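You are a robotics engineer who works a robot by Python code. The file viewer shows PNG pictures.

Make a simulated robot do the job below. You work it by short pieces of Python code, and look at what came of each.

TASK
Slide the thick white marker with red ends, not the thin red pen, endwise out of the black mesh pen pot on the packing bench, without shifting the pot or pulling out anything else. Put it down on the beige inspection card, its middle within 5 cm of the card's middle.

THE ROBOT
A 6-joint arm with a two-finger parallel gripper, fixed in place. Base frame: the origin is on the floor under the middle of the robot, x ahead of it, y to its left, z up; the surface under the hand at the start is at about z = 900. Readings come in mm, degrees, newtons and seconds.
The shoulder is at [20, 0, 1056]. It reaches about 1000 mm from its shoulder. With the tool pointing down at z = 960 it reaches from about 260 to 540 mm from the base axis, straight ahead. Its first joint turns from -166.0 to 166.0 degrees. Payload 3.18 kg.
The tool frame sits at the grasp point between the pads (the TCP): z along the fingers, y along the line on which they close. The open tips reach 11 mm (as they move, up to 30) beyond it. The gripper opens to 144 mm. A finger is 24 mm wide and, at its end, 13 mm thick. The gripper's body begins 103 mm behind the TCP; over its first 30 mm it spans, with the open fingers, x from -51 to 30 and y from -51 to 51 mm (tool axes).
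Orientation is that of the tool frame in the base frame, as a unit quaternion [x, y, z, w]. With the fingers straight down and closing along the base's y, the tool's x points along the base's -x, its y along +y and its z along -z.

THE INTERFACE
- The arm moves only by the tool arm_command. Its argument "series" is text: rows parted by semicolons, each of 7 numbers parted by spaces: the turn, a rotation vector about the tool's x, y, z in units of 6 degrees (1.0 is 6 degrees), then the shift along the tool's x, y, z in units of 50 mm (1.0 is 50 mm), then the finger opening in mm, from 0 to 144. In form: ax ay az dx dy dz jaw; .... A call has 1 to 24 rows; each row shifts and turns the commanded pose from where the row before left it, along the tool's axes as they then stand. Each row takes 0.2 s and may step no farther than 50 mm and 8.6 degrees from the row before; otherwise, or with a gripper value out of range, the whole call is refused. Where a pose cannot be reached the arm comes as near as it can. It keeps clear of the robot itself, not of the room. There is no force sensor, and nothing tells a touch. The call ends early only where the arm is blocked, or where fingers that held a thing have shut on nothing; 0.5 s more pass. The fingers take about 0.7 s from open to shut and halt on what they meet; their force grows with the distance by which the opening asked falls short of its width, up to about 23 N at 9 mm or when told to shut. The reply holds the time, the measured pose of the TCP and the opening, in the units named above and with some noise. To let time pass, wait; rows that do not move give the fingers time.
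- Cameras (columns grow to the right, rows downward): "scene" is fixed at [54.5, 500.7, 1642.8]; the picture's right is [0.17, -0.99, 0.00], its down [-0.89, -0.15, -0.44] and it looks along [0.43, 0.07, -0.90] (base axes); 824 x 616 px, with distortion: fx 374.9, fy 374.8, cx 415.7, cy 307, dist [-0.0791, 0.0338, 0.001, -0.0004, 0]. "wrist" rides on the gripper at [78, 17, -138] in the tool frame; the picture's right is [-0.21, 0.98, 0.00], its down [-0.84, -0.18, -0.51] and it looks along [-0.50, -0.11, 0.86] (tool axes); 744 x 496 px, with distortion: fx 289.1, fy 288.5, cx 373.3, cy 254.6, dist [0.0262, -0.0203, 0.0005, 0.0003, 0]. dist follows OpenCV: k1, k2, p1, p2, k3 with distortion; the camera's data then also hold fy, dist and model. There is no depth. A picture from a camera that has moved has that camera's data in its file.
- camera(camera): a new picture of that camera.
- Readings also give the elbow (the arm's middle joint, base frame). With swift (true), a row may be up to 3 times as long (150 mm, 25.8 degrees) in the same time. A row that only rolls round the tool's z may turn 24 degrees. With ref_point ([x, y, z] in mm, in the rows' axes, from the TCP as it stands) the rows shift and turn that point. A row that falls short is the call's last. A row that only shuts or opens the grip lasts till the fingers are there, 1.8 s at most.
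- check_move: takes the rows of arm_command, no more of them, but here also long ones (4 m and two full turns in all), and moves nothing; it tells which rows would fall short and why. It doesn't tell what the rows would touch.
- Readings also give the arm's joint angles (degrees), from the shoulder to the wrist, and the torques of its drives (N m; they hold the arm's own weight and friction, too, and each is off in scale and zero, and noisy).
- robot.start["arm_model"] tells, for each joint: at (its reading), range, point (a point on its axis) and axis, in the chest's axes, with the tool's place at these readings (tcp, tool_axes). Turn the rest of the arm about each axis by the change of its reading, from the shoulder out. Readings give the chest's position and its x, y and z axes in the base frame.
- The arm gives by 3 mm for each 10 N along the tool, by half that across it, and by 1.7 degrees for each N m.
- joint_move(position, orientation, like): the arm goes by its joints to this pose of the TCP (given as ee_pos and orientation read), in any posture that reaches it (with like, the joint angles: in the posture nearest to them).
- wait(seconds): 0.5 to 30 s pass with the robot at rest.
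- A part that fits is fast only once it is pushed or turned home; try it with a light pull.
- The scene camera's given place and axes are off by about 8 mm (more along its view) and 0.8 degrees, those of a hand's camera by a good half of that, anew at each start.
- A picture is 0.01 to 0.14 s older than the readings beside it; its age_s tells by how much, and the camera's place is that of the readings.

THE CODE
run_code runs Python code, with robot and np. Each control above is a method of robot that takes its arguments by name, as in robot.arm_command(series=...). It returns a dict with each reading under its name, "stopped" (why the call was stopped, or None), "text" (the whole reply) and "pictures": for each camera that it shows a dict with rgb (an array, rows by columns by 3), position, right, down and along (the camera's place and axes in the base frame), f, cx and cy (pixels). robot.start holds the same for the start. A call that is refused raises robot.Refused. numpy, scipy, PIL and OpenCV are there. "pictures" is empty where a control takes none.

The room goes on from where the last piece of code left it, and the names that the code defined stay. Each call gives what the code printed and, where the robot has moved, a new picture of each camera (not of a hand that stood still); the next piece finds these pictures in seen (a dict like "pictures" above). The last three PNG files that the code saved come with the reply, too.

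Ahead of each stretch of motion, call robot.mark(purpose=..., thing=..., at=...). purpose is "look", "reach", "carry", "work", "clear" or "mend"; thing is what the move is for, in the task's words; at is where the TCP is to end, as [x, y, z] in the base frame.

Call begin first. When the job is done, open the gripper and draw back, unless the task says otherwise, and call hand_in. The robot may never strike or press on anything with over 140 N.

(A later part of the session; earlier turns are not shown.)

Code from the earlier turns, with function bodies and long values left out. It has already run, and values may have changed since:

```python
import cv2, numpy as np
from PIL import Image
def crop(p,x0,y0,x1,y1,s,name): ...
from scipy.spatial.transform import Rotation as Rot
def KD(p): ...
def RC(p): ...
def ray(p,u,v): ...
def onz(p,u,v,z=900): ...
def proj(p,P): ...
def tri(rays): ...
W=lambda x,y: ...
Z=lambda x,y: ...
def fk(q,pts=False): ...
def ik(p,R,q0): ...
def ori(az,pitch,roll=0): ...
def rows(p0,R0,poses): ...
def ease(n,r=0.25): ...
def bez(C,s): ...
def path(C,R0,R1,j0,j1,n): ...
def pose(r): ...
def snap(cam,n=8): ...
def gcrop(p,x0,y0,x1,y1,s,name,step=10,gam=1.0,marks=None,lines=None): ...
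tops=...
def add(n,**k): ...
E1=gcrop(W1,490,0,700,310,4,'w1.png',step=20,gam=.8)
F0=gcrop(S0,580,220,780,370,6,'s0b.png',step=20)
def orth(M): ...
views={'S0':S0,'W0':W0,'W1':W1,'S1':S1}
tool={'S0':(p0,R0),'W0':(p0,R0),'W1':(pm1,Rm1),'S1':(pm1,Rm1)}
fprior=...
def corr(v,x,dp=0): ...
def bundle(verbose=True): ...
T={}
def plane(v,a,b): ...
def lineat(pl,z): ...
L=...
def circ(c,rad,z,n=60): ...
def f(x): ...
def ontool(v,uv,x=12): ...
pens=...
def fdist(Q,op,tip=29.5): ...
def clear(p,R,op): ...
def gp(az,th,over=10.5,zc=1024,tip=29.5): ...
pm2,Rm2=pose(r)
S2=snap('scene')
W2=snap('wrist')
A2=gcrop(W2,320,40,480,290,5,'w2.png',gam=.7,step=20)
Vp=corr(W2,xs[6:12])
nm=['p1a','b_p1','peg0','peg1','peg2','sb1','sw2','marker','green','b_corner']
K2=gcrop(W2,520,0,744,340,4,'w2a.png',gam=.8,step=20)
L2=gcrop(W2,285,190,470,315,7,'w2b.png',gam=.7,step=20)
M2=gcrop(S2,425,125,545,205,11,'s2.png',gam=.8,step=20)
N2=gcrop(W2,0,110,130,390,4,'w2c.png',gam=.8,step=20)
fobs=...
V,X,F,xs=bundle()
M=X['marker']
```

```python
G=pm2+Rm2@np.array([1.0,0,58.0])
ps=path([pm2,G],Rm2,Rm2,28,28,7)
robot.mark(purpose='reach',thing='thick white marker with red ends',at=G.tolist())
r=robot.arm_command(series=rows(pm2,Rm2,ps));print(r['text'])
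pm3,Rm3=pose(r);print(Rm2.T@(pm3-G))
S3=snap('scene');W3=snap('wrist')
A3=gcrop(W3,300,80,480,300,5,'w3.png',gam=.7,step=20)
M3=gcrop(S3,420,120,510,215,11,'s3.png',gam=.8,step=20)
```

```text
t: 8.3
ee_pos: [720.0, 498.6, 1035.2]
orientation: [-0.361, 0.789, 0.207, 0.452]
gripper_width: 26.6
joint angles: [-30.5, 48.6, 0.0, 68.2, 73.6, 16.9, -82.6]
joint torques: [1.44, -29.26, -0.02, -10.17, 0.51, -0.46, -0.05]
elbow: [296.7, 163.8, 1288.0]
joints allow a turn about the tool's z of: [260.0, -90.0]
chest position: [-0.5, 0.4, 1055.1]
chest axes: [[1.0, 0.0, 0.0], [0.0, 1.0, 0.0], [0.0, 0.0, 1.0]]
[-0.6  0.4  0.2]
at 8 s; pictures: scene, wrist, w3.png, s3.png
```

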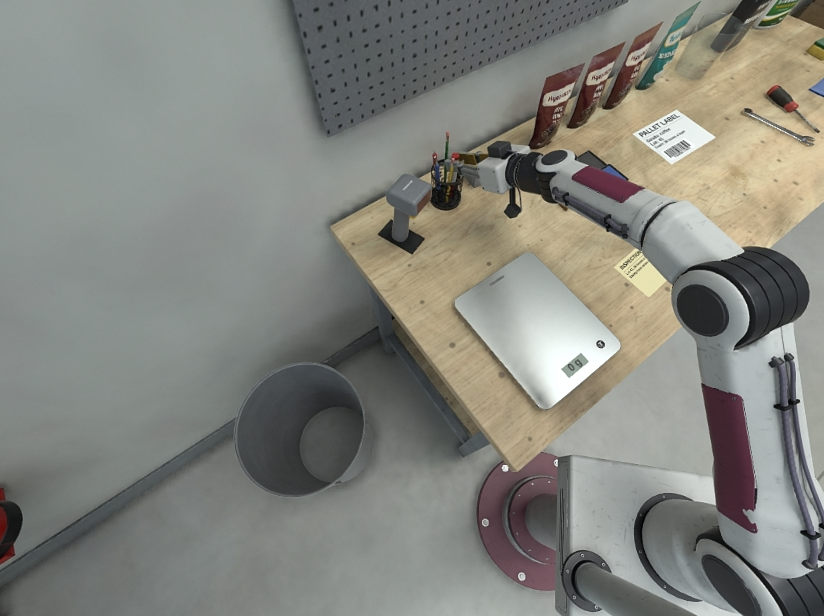

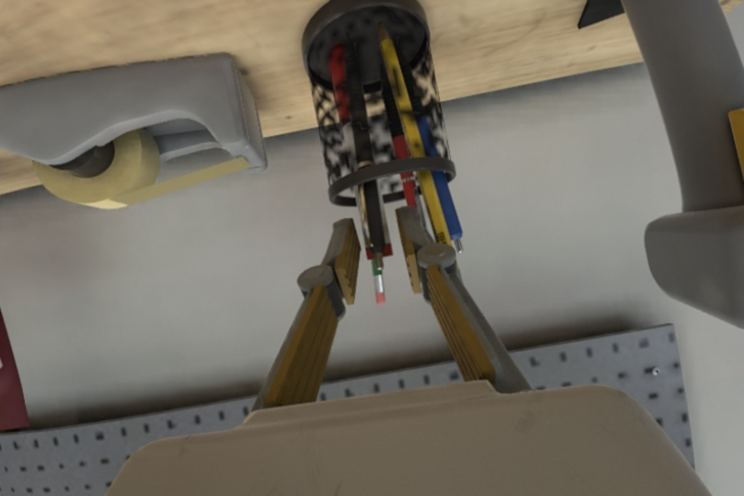

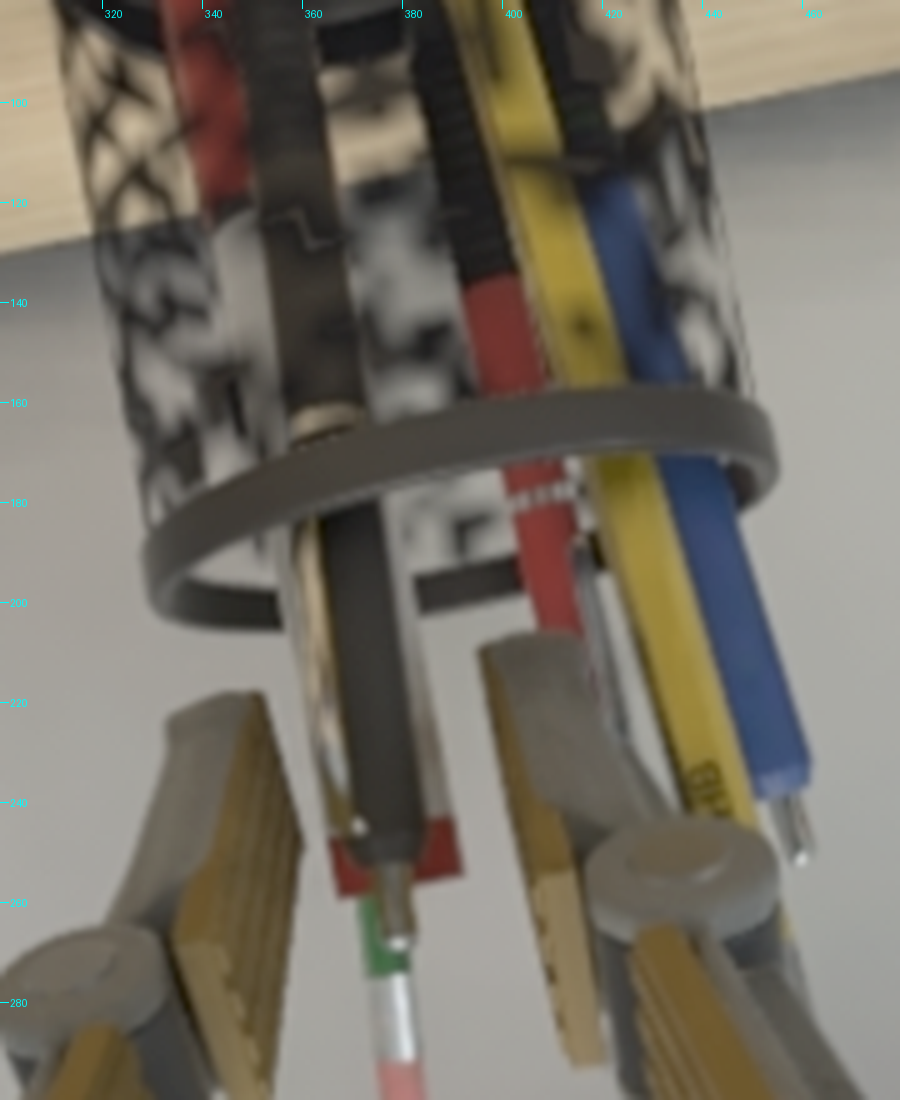

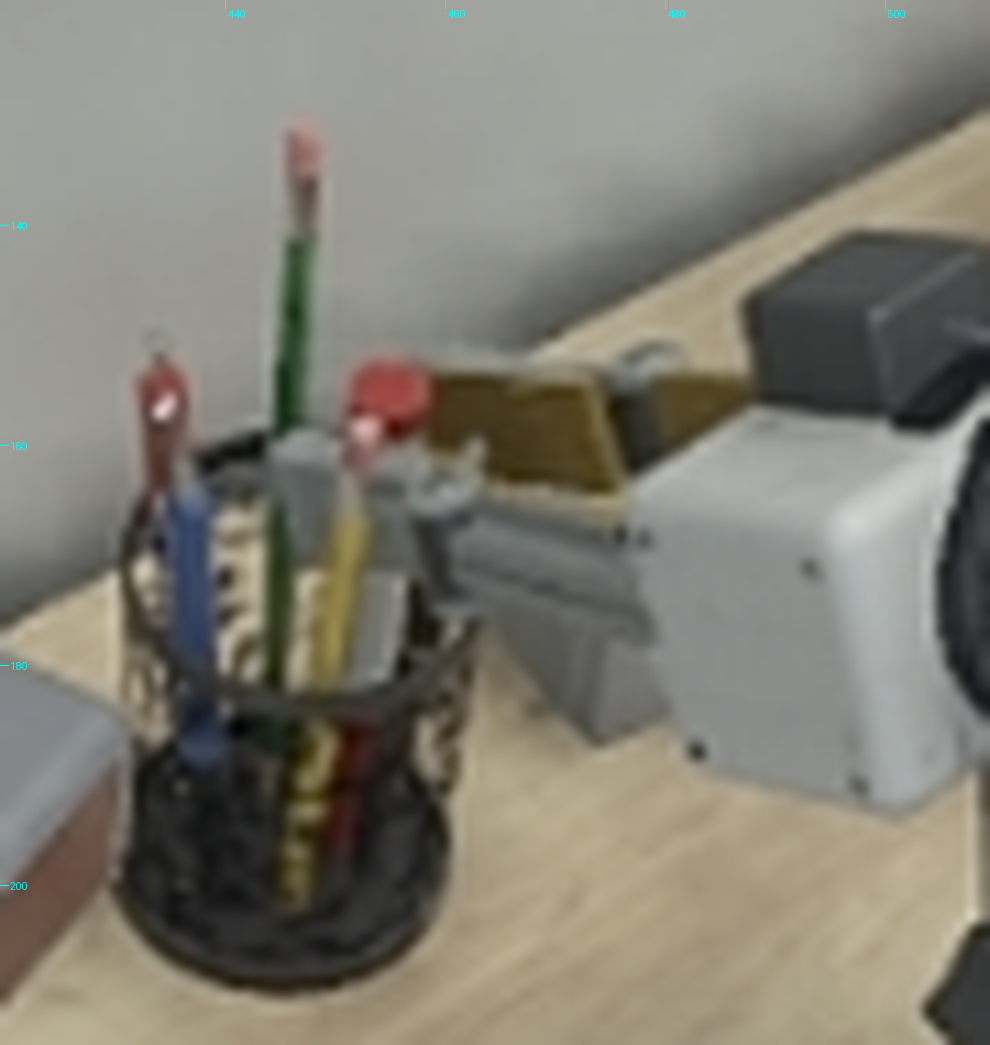

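```python
views['W3']=W3;views['S3']=S3;tool['W3']=tool['S3']=(pm3,Rm3)
add('marker',W3=A3(401,886));add('black',W3=A3(400,951));add('blue',W3=A3(802,864))
fobs+=[('W3',)+f[1:] for f in fobs if f[0]=='W2']+[('S3','pin2',-1,1,M3(441,486)),('S3','pin2',-1,-1,M3(646,353))]
V,X,F,xs=bundle()
print(F['tip2'])
for k in('marker','black','yellow'): print(k,X[k],Rm3.T@(X[k]-pm3))
print('vertical in tool',np.round(Rm3.T@[0,0,-1],3).tolist())
```

```text
res green S0 [ 0.8 -0.3]
  res black W2 [0.1 0.8]
  res black W3 [ 0.1 -0.7]
  res blue S0 [0.5 0.9]
  res blue W1 [0.5 0.8]
  res sw3 W1 [ 0.1 -0.8]
  res heel0 W0 1 1 [0.4 1.5]
  res pin1 S1 -1 1 [-0.7 -0.8]
  res tip2 W2 1 1 [ 0.5 -0.9]
  res heel2 W2 1 1 [ 1.1 -0.6]
  res heel2 W3 -1 1 [-0.9  0.7]
  res pin2 S3 -1 1 [-0.5 -1.2]
scene [  8.8  -0.5 -11.6  -0.5   0.1   0.3] wrist [-3.2  1.4 -4.8 -0.2  0.   0.2] bench 900.4395223181757 cost 66.21750908553796 
 [[ 0.5  1.4  0.2  0.   0.   0.1]
 [-1.8 -1.3 -1.   0.   0.1  0.1]
 [ 1.5 -0.9  0.2 -0.1 -0.1 -0.1]
 [-0.7  1.   0.1  0.   0.  -0.1]]
[11.7 13.7 26.2]
marker [ 732.2  511.5 1039.4] [-12.6  -0.8  13.2]
black [ 713.7  491.4 1045.8] [ -4.3   0.1 -13.6]
yellow [ 682.4  513.7 1074.5] [-27.2  38.4 -31.2]
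vertical in tool [0.863, -0.0, 0.506]
at 8 s; pictures: none, as the robot has not moved
```

```python
robot.mark(purpose='reach',thing='thick white marker with red ends',at=pm3.tolist())
r=robot.arm_command(series='0 0 0 0 0 0 7');print(r['text'])
pm4,Rm4=pose(r)
S4=snap('scene');W4=snap('wrist')
A4=gcrop(W4,300,80,480,300,5,'w4.png',gam=.7,step=20)
M4=gcrop(S4,420,120,510,215,11,'s4.png',gam=.8,step=20)
```

```text
t: 9.0
ee_pos: [720.0, 498.7, 1035.5]
orientation: [-0.361, 0.789, 0.208, 0.452]
gripper_width: 17.0
joint angles: [-30.5, 48.6, 0.0, 68.2, 73.7, 16.9, -82.7]
joint torques: [1.74, -28.49, -0.01, -9.45, 0.45, -0.34, 0.0]
elbow: [296.7, 163.8, 1288.0]
joints allow a turn about the tool's z of: [260.0, -90.0]
chest position: [-0.5, 0.4, 1055.1]
chest axes: [[1.0, 0.0, 0.0], [0.0, 1.0, 0.0], [0.0, 0.0, 1.0]]
at 9 s; pictures: scene, wrist, w4.png, s4.png
```

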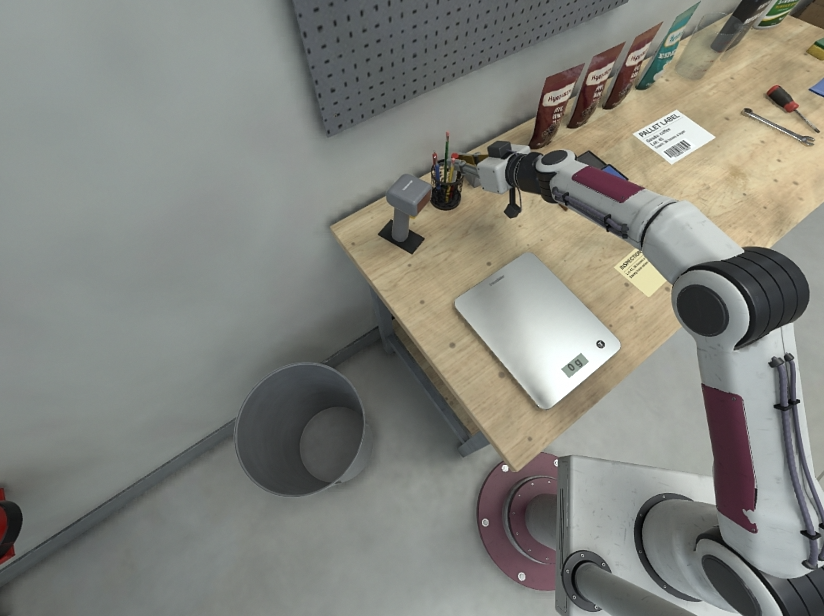

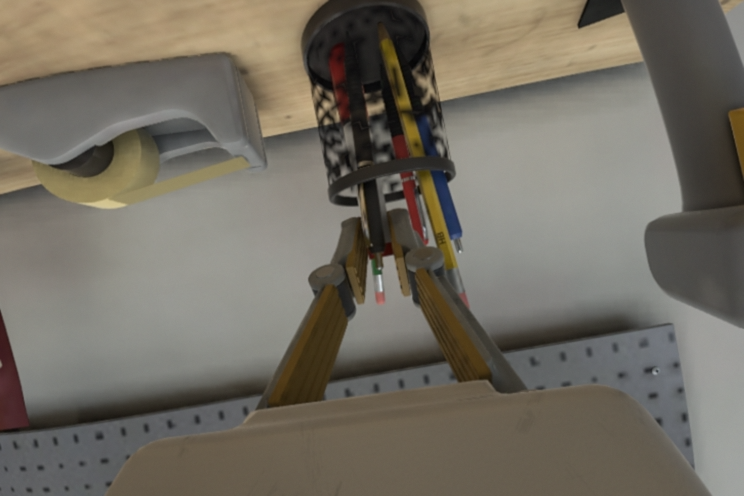

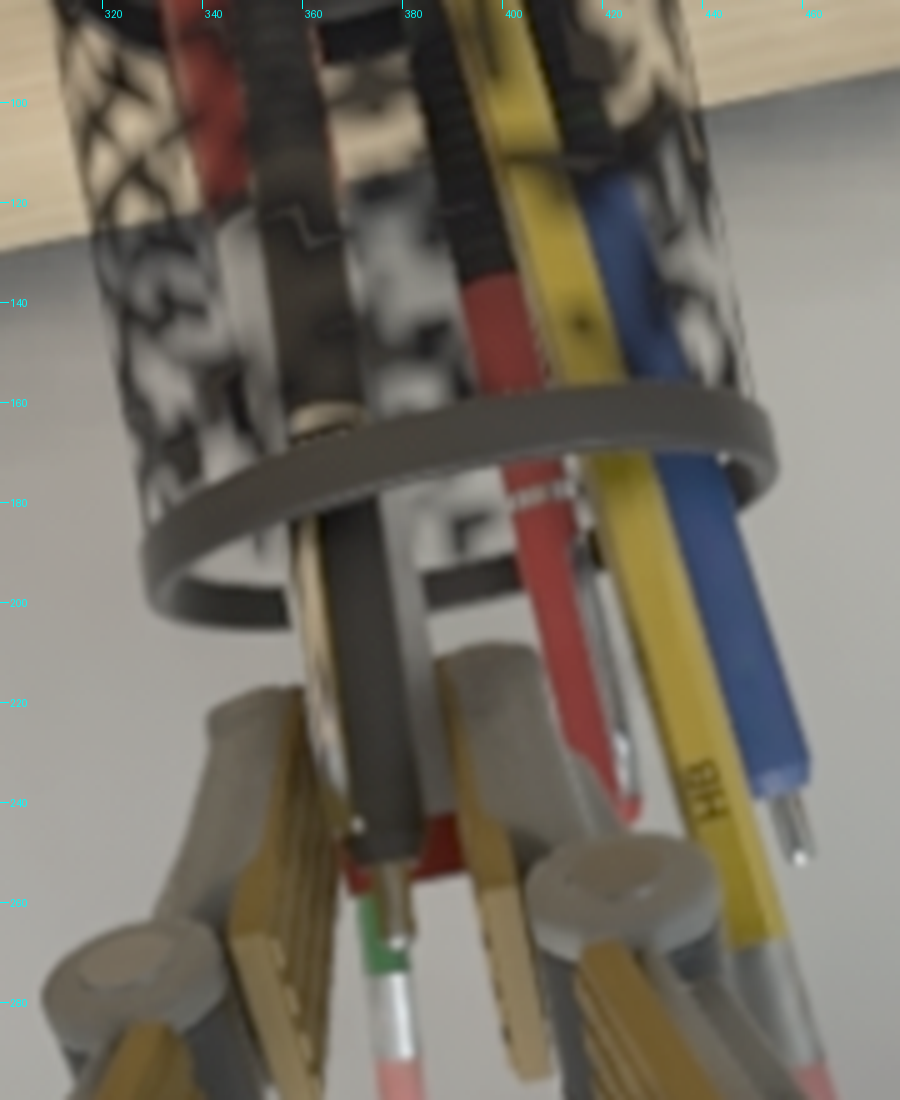

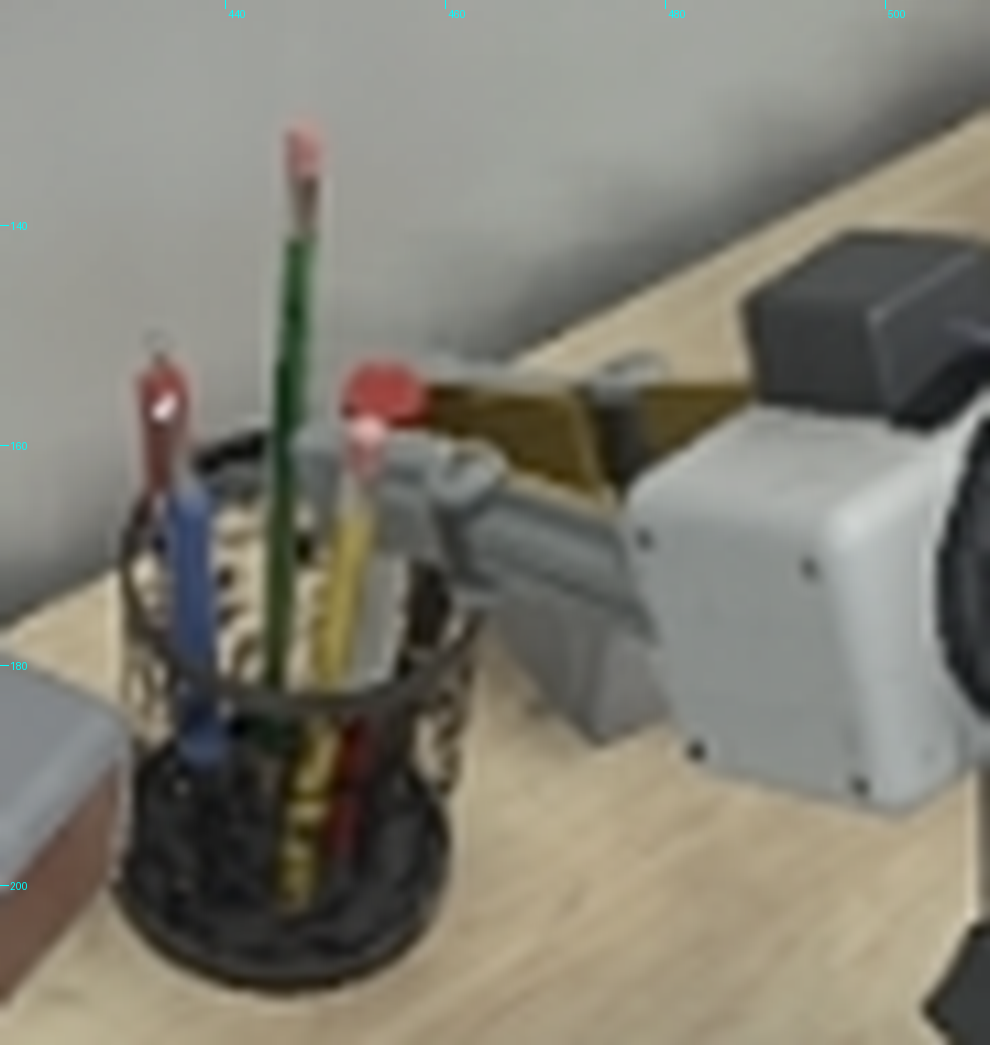

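```python
P5=pm4+[0,0,182]
ps=path([pm4,P5],Rm4,Rm4,7,7,16)
q=r['joint angles']
for pp,RR,j in ps[1::2]:
    q,e=ik(pp,RR,q);print(pp,q,e)
ser=rows(pm4,Rm4,ps);c=robot.check_move(series=ser)['text'];print(c)
assert 'every row' in c
robot.mark(purpose='work',thing='thick white marker with red ends, endwise out of the pen pot',at=P5.tolist())
r=robot.arm_command(series=ser);print(r['text'])
pm5,Rm5=pose(r)
S5=snap('scene');W5=snap('wrist')
A5=gcrop(W5,280,0,480,300,4,'w5.png',gam=.8,step=20)
M5=gcrop(S5,415,60,545,215,8,'s5.png',gam=.8,step=20)
```

```text
[ 720.   498.7 1045.9] [-30.5  48.1   0.   67.3  69.1  17.3 -77.8] 0.0
[ 720.   498.7 1071. ] [-30.5  46.8   0.   65.5  60.3  18.6 -68.6] 0.0
[ 720.   498.7 1098.8] [-30.5  45.5   0.   63.   51.7  20.7 -59.5] 0.0
[ 720.   498.7 1126.5] [-30.5  44.6   0.   60.   44.5  23.3 -51.7] 0.0
[ 720.   498.7 1154.2] [-30.5  44.    0.   56.4  38.5  26.5 -45.1] 0.0
[ 720.   498.7 1182. ] [-30.5  43.9   0.   52.   33.6  30.1 -39.4] 0.0
[ 720.   498.7 1207.1] [-30.5  44.1   0.   47.2  29.8  34.  -35. ] 0.0
[ 720.   498.7 1217.5] [-30.5  44.4   0.   44.9  28.3  35.8 -33.3] 0.0
every row is in reach
t: 12.6
ee_pos: [718.0, 497.0, 1217.5]
orientation: [-0.362, 0.786, 0.21, 0.455]
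gripper_width: 17.0
joint angles: [-30.5, 43.7, 0.0, 46.8, 29.7, 34.5, -34.8]
joint torques: [1.82, -28.26, -0.16, -10.17, 0.56, -1.28, 0.06]
elbow: [277.8, 151.5, 1315.2]
joints allow a turn about the tool's z of: [200.0, -130.0]
chest position: [-0.5, 0.4, 1055.1]
chest axes: [[1.0, 0.0, 0.0], [0.0, 1.0, 0.0], [0.0, 0.0, 1.0]]
at 13 s; pictures: scene, wrist, w5.png, s5.png
```

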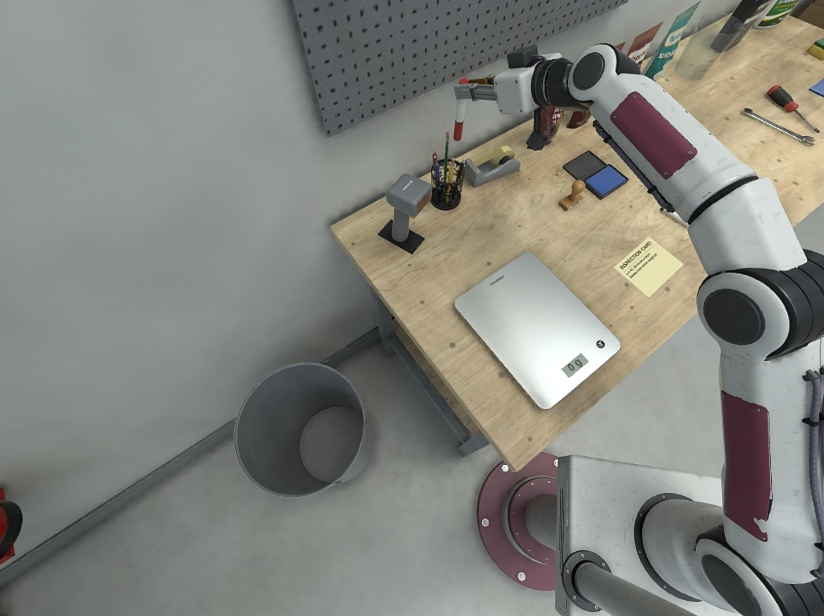

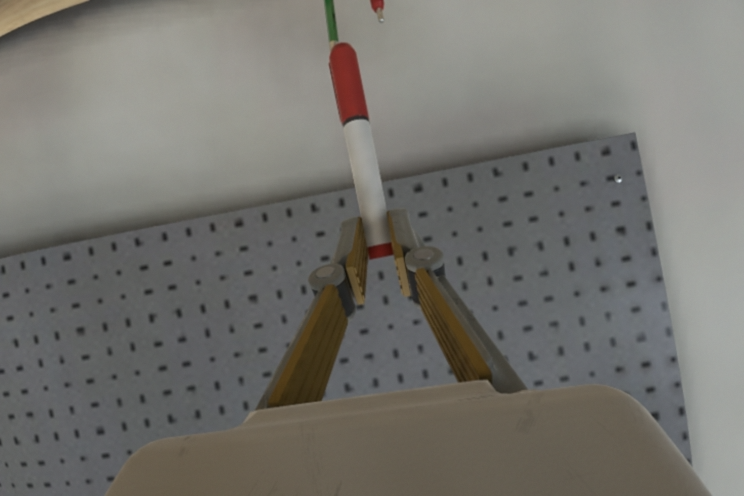

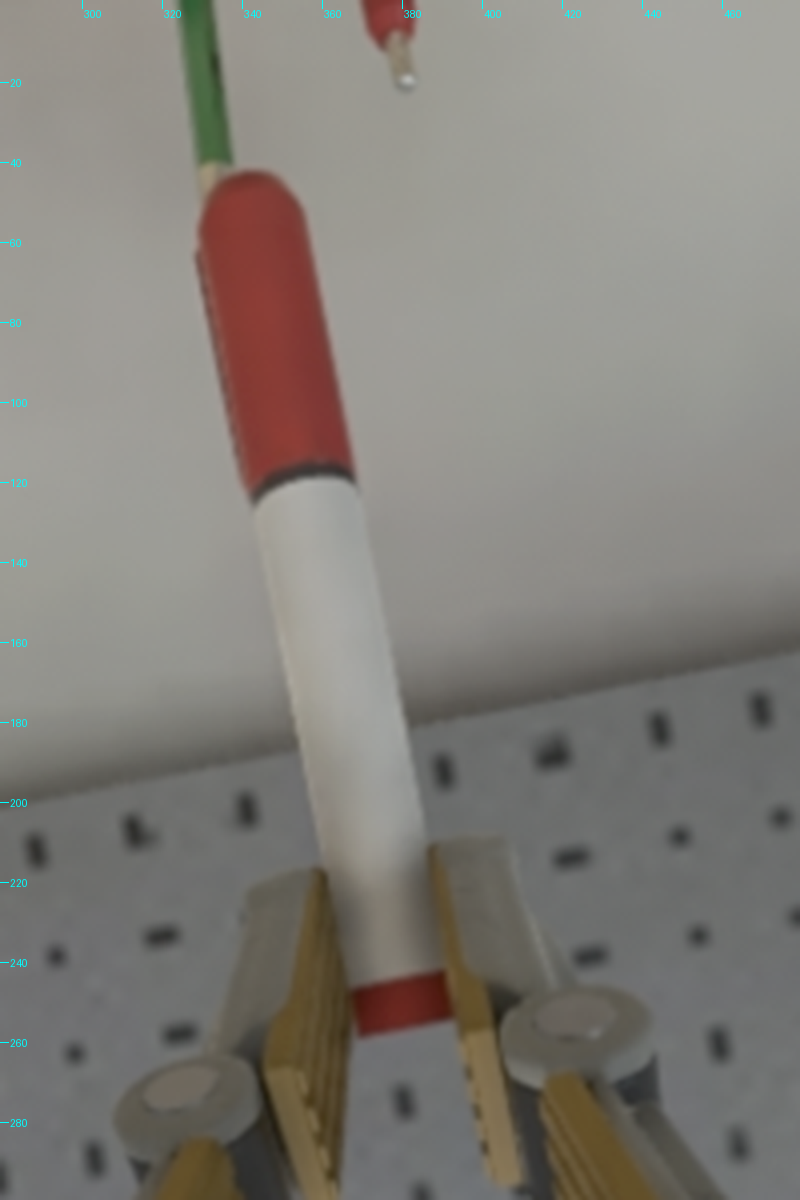

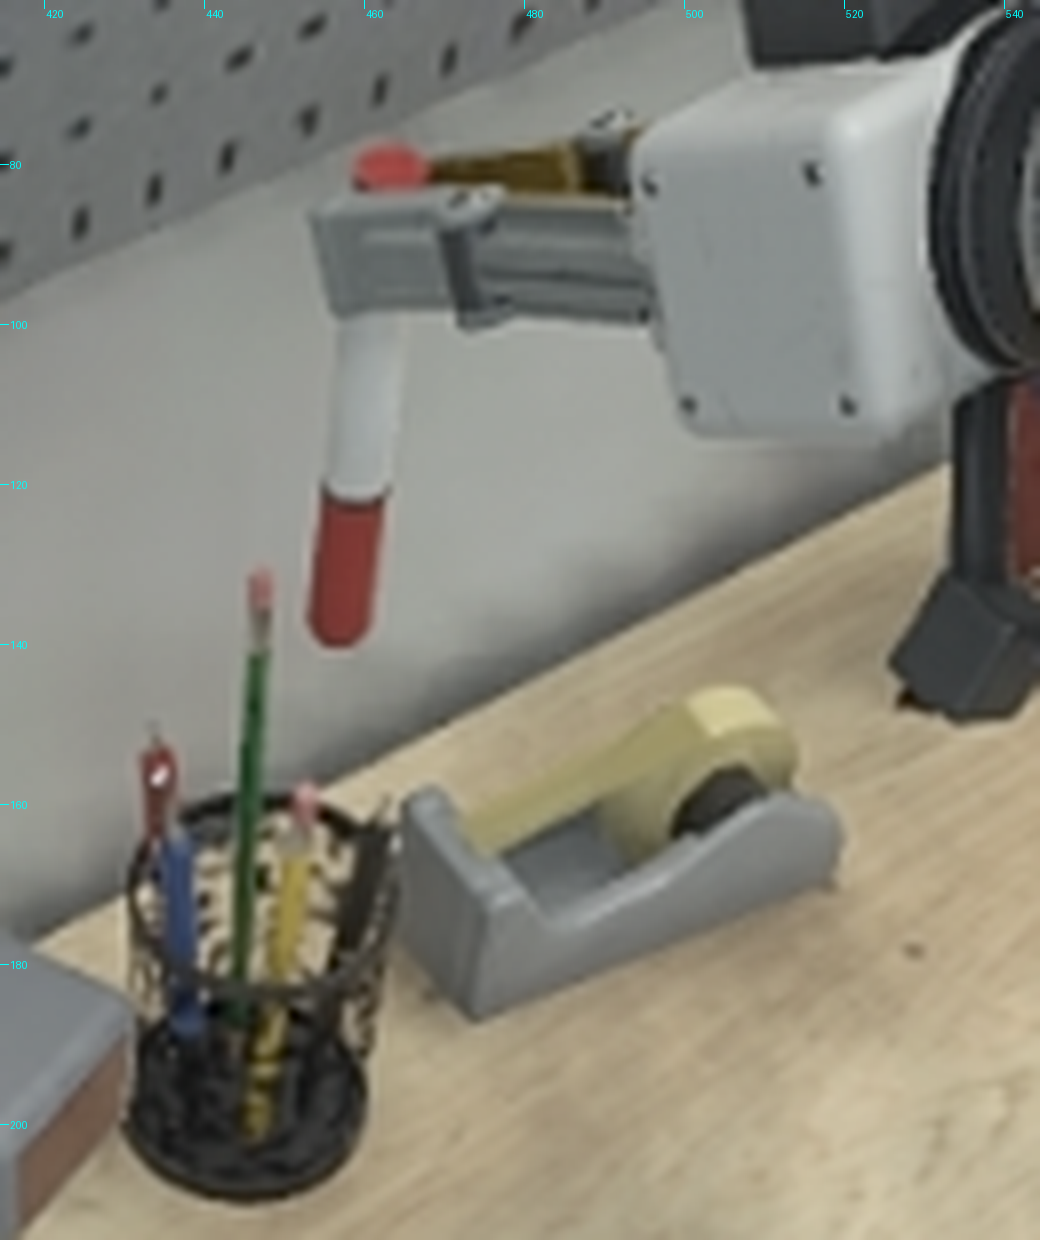

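```python
Sv=corr(S5,xs[:6]);Wv=corr(W5,xs[6:12])
print(Rm5.T@(W5['position']-pm5))
top,e1=tri([ray(Sv,*M5(391,162)),ray(Wv,*A5(409,1027))]);ring,e2=tri([ray(Sv,*M5(355,484)),ray(Wv,*A5(303,488))]);bot,e3=tri([ray(Sv,*M5(338,630)),ray(Wv,*A5(249,197))])
mt,mr,mb=[Rm5.T@(x-pm5) for x in(top,ring,bot)]
print(mt,mr,mb,e1,e2,e3,np.linalg.norm(mb-mt),np.degrees(np.arctan2((mb-mt)[2],(mb-mt)[0])))
cc=np.array([onz(V['S0'],*F0(*q),xs[12]) for q in[(413,464),(623,266),(415,98),(203,285)]]);CC=cc.mean(0);print(cc,CC)
md=(mb-mt);md[1]=0;md/=np.linalg.norm(md);mm=(mt+mb)/2
def place(psi,h=9.5,tilt=0):
    a=np.radians(psi);t=np.radians(tilt);u=np.array([np.cos(a)*np.cos(t),np.sin(a)*np.cos(t),-np.sin(t)]);y=np.array([np.sin(a),-np.cos(a),0])
    R=np.array([u,y,np.cross(u,y)]).T@np.array([md,[0,1,0],np.cross(md,[0,1,0])])
    return CC+[0,0,h]-R@mm,R
for psi in(-132,-110,-90,-70,-42,0,48,70,90,110,138):
    p,R=place(psi);q=r['joint angles'];Q=[q];E=0
    for pp,RR,j in path([pm5,pm5+[-70,-130,0],p+[0,0,200],p],Rm5,R,7,7,20):
        q,e=ik(pp,RR,q);Q.append(q);E=max(E,e)
    Q=np.array(Q);print(psi,p,round(np.degrees(Rot.from_matrix(Rm5.T@R).magnitude())),q,E,np.abs(np.diff(Q,axis=0)).sum(0),Q[:,5].min().round(),Q[:,5].max().round())
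```

```text
[  79.7   17.5 -136. ]
[-12.6  -0.6  16.8] [63.4 -1.1 60.1] [103.5  -1.1  83.1] [0.5, 0.5] [0.0, 0.0] [0.1, 0.1] 133.64047288597752 29.724290483013984
[[516.4  21.4 900.4]
 [624.4 -77.  900.4]
 [695.1   0.4 900.4]
 [584.8  98.8 900.4]] [605.2  10.9 900.4]
-132 [647.5  59.2 930.8] 90 [-11.2  42.6   0.   85.3 -19.8  55.  -28.2] 134.5 [21.  32.9  0.  39.2 49.5 20.5 21.3] 34.0 55.0
-110 [626.4  71.6 930.8] 92 [-15.2  41.1   0.   87.8 -27.4  55.  -41.3] 97.3 [18.6 33.6  0.  41.2 57.1 20.5 23.5] 34.0 55.0
-90 [604.3  75.2 930.8] 97 [-18.2  39.1   0.   90.8 -33.   55.  -53.5] 58.3 [17.9 34.3  0.  44.  62.7 20.5 32.3] 34.0 55.0
-70 [582.4  71.  930.8] 105 [-20.4  36.5   0.   93.8 -36.9  55.  -66.8] 37.5 [19.3 35.5  0.  47.  66.6 20.5 47.5] 34.0 55.0
-42 [556.9  53.2 930.8] 119 [-17.9  26.7   0.  112.2 -48.2  35.1 -81.4] 16.2 [21.5 31.9  0.  65.4 78.4 40.4 83.7] 34.0 55.0
0 [540.9  10.  930.8] 146 [  -1.5   19.     0.   125.9   -7.7    5.4 -171.1] 7.0 [ 31.3  36.1   0.   79.1  48.1  69.6 138.1] 5.0 55.0
48 [562.8 -37.4 930.8] 179 [  16.6   28.1    0.   109.5 -133.7  -38.3 -100.7] 174.3 [ 60.5  42.4   0.  104.  224.8 132.8 252. ] -48.0 55.0
70 [584.  -49.8 930.8] 165 [18.5 36.4  0.  93.8 37.2 55.  68.4] 1.2 [ 49.   50.    0.   54.2  18.9  32.9 103.2] 28.0 55.0
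90 [606.1 -53.4 930.8] 152 [16.3 39.   0.  90.8 33.5 55.  55. ] 50.3 [46.8 42.2  0.  45.4 18.9 23.2 89.8] 33.0 55.0
110 [628.  -49.2 930.8] 138 [13.3 41.   0.  87.9 28.1 55.  42.7] 93.5 [43.8 37.5  0.  42.6 16.5 20.5 77.5] 34.0 55.0
138 [653.5 -31.5 930.8] 121 [ 8.2 42.9  0.  84.7 18.4 55.  26. ] 140.1 [38.7 35.3  0.  39.4 15.2 20.5 60.8] 34.0 55.0
at 13 s; pictures: none, as the robot has not moved
```

```python
PP,RP=place(-42,tilt=1.0)
q5,_=ik(pm5,Rm5,r['joint angles'])
qh,e=ik(PP+[0,0,25],RP,[-18,26,0,112,-48,35,-81]);qa,e2=ik(PP+[0,0,120],RP,qh);print(q5,qh,qa,e,e2)
qb,e3=ik(pm5+[-30,-70,15],Rm5,q5)
ps=[fk(bez([q5,qb,qa,qh],s)) for s in ease(22)]
ps=[(p,orth(R),7) for p,R in ps]
for p,R,j in ps: print(p,'marker end',p+R@mb,'cam',p+R@[78,17,-138])
ser=rows(pm5,Rm5,ps);c=robot.check_move(series=ser)['text'];print(c)
```

```text
[-30.4  43.5   0.   47.   30.1  34.5 -35.2] [-17.4  24.2   0.  110.2 -42.3  37.9 -88.3] [ -17.4   17.2    0.   102.8  -33.    49.4 -101.1] 0.0 0.0
[ 717.5  495.4 1217.9] marker end [ 731.6  510.3 1086.8] cam [ 601.6  385.9 1219. ]
[ 716.   490.2 1218.4] marker end [ 730.2  504.4 1087.2] cam [ 600.4  380.4 1219.9]
[ 713.5  480.5 1217.2] marker end [ 728.5  492.2 1085.8] cam [ 598.6  370.  1220.2]
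[ 710.   465.7 1212. ] marker end [ 726.7  471.7 1080.5] cam [ 596.6  353.9 1218.4]
[ 705.2  445.9 1201.8] marker end [ 724.6  442.5 1070.5] cam [ 594.3  332.  1214.3]
[ 698.9  421.9 1186.9] marker end [ 722.   406.1 1057.2] cam [ 591.7  305.8 1208.3]
[ 691.1  394.8 1168.8] marker end [ 718.5  364.7 1042.4] cam [ 588.8  277.  1201.6]
[ 681.7  364.6 1148.3] marker end [ 714.   319.6 1027.7] cam [ 585.4  246.4 1194.9]
[ 670.7  331.8 1126.7] marker end [ 708.5  272.2 1014.3] cam [ 581.6  215.1 1188.9]
[ 658.3  297.  1105.1] marker end [ 702.2  224.3 1003. ] cam [ 577.5  184.4 1183.9]
[ 644.9  260.9 1084.3] marker end [695.3 177.4 994.2] cam [ 573.3  155.3 1180. ]
[ 630.9  224.5 1065.2] marker end [688.2 133.1 987.9] cam [ 569.1  128.8 1176.7]
[ 617.   189.1 1048.2] marker end [681.4  92.8 983.5] cam [ 565.2  105.5 1173.7]
[ 603.7  155.9 1033.3] marker end [675.2  57.5 980.2] cam [ 561.5   85.9 1170.3]
[ 591.5  125.9 1020.3] marker end [669.9  27.8 977.2] cam [ 558.3   70.1 1165.9]
[ 580.9  100.1 1008.4] marker end [665.5   4.  973.3] cam [ 555.5   57.9 1160. ]
[572.1  79.5 997. ] marker end [662.  -13.7 967.8] cam [ 553.    49.1 1152.3]
[565.5  65.  985.6] marker end [659.4 -25.4 960.2] cam [ 551.    43.5 1142.9]
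[561.1  56.8 974.8] marker end [657.5 -31.4 951.2] cam [ 549.4   40.5 1132.9]
[558.7  53.6 965.5] marker end [656.1 -33.5 942.5] cam [ 548.2   39.3 1123.9]
[557.5  53.  959.1] marker end [655.3 -33.8 936.1] cam [ 547.5   39.  1117.7]
[557.1  53.  956.9] marker end [655.  -33.6 933.8] cam [ 547.3   39.  1115.4]
Traceback (most recent call last):
  File "code22", line 9, in <module>
    ser=rows(pm5,Rm5,ps);c=robot.check_move(series=ser)['text'];print(c)
  File "code3", line 30, in rows
    assert np.linalg.norm(d)<=1.0 and np.linalg.norm(a)<=1.43,(np.linalg.norm(d),np.linalg.norm(a))
           ^^^^^^^^^^^^^^^^^^^^^^^^^^^^^^^^^^^^^^^^^^^^^^^^^^
AssertionError: (np.float64(0.8156295933607589), np.float64(1.5415829266139247))
at 13 s; pictures: none, as the robot has not moved
```

```python
ss=np.linspace(0,1,400);dense=[fk(bez([q5,qb,qa,qh],s)) for s in ss]
dl=[np.hypot(np.linalg.norm(b[0]-a[0])/45,np.degrees(Rot.from_matrix(orth(a[1]).T@orth(b[1])).magnitude())/8) for a,b in zip(dense[:-1],dense[1:])]
cl=np.r_[0,np.cumsum(dl)];cl/=cl[-1]
ps=[fk(bez([q5,qb,qa,qh],np.interp(u,cl,ss))) for u in ease(24,.2)]
ps=[(p,orth(R),7) for p,R in ps]
ser=rows(pm5,Rm5,ps);c=robot.check_move(series=ser)['text'];print(c)
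assert 'every row' in c
robot.mark(purpose='carry',thing='thick white marker with red ends, to the beige inspection card',at=ps[-1][0].tolist())
r=robot.arm_command(series=ser);print(r['text'])
pm6,Rm6=pose(r);print(pm6-ps[-1][0],np.degrees(Rot.from_matrix(RP.T@Rm6).as_rotvec()))
S6=snap('scene');W6=snap('wrist')
M6=gcrop(S6,590,200,730,330,8,'s6.png',step=20)
A6=gcrop(W6,180,0,580,330,3,'w6.png',step=20)
```

```text
every row is in reach
t: 14.9
ee_pos: [672.2, 330.8, 1126.1]
orientation: [-0.6, 0.725, -0.015, 0.337]
gripper_width: 7.9
joint angles: [-23.8, 30.1, 0.0, 74.1, 13.5, 37.9, -63.1]
joint torques: [1.58, -23.55, -0.02, -9.25, 0.14, -1.04, 0.05]
elbow: [232.3, 91.9, 1376.7]
joints allow a turn about the tool's z of: [230.0, -110.0]
chest position: [-0.5, 0.4, 1055.1]
chest axes: [[1.0, 0.0, 0.0], [0.0, 1.0, 0.0], [0.0, 0.0, 1.0]]
stopped in row 9: the held thing left the tool; the commanded pose is now the measured one
[115.1 277.8 169.2] [ 24.3 -38.2  65.5]
at 15 s; pictures: scene, wrist, s6.png, w6.png
```

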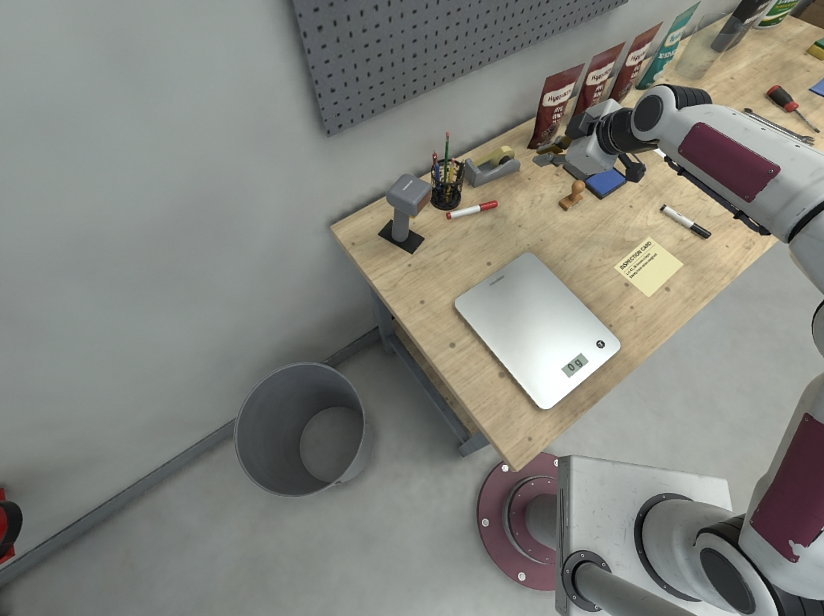

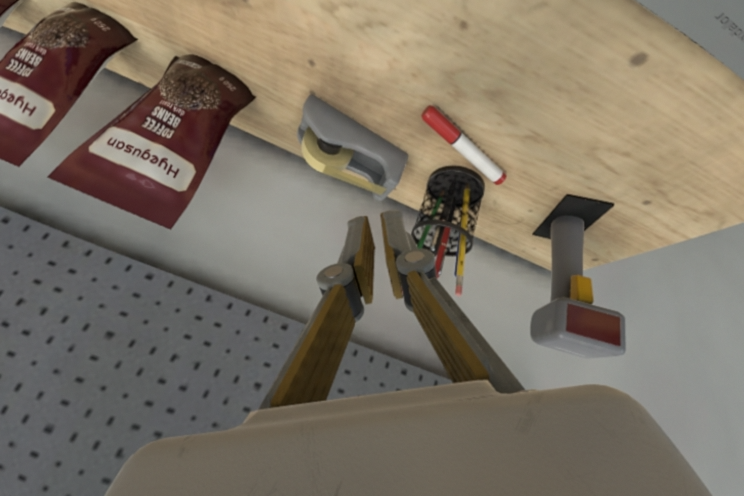

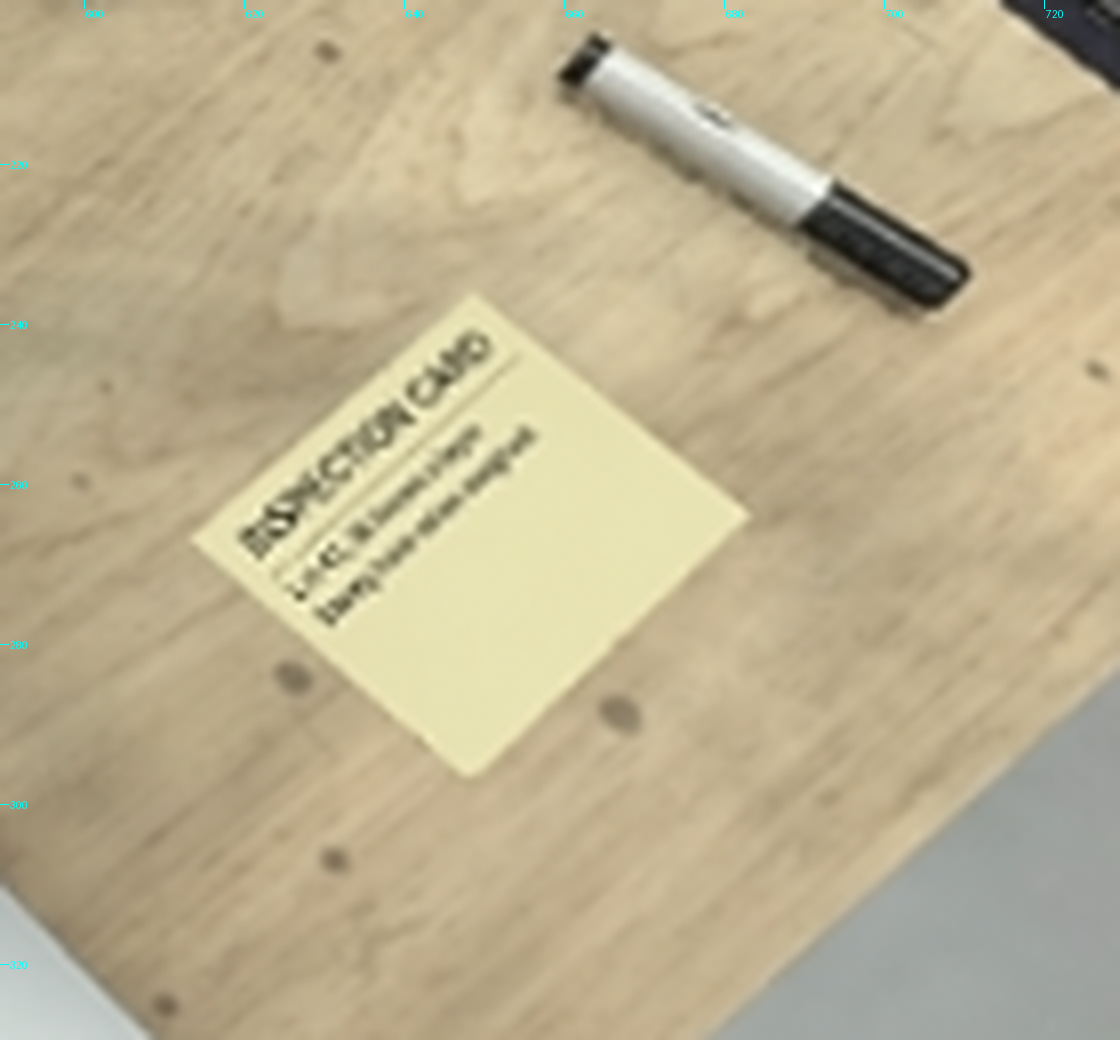

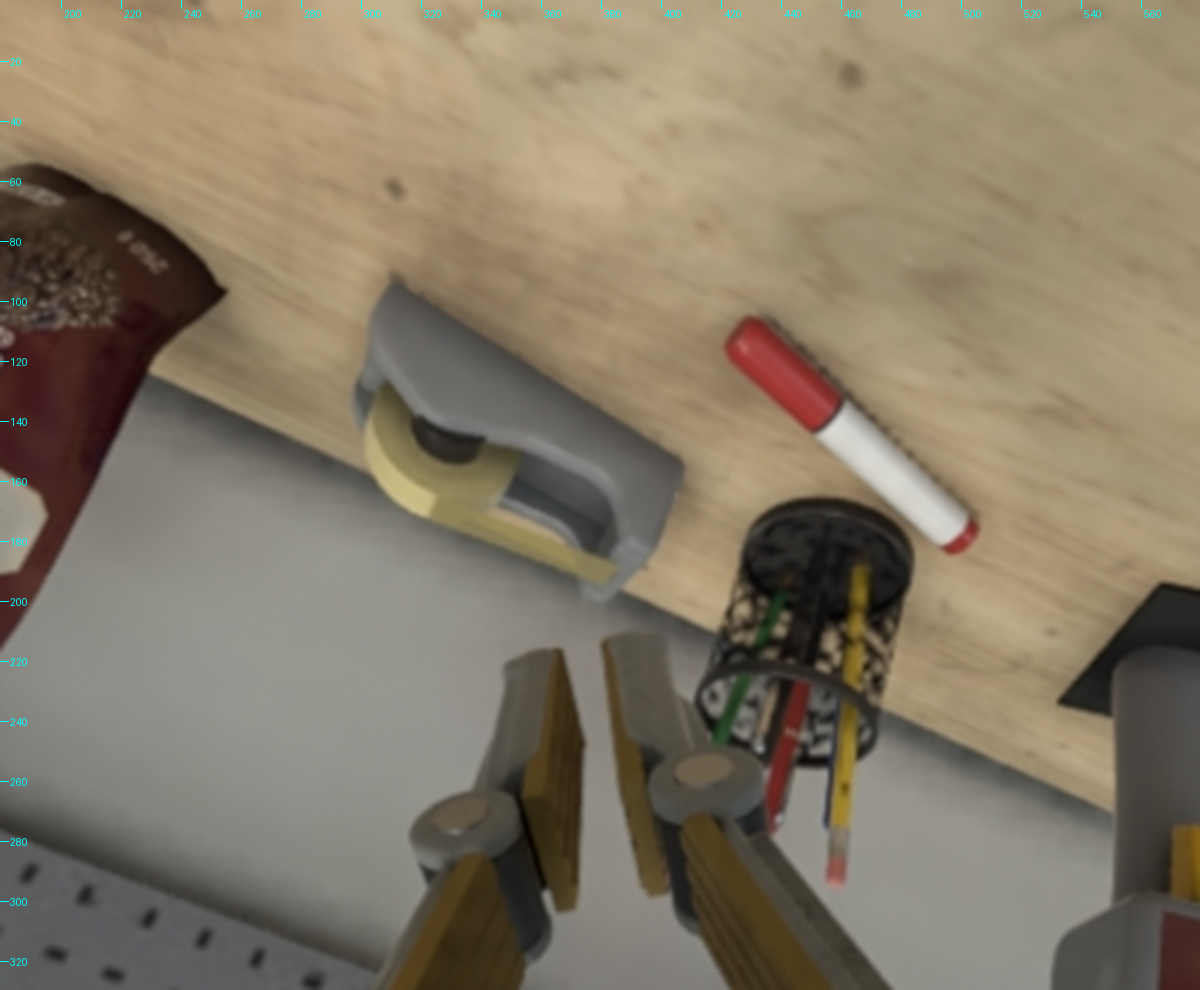

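```python
S6b=snap('scene');W6b=snap('wrist')
print(np.abs(S6b['rgb'].astype(int)-S6['rgb'])[120:240,400:520].max())
a=np.hstack([S5['rgb'][120:235,420:525],S6b['rgb'][120:235,420:525]]);Image.fromarray(a).resize((a.shape[1]*7,a.shape[0]*7),Image.LANCZOS).save('cmp.png')
M6=gcrop(S6b,425,180,515,235,13,'s6.png',step=10)
A6=gcrop(W6b,405,90,525,210,9,'w6.png',step=10)
print(Rm6.T@(W6b['position']-pm6))
```

```text
2
[  78.8   17.4 -137.8]
at 15 s; pictures: cmp.png, s6.png, w6.png
```

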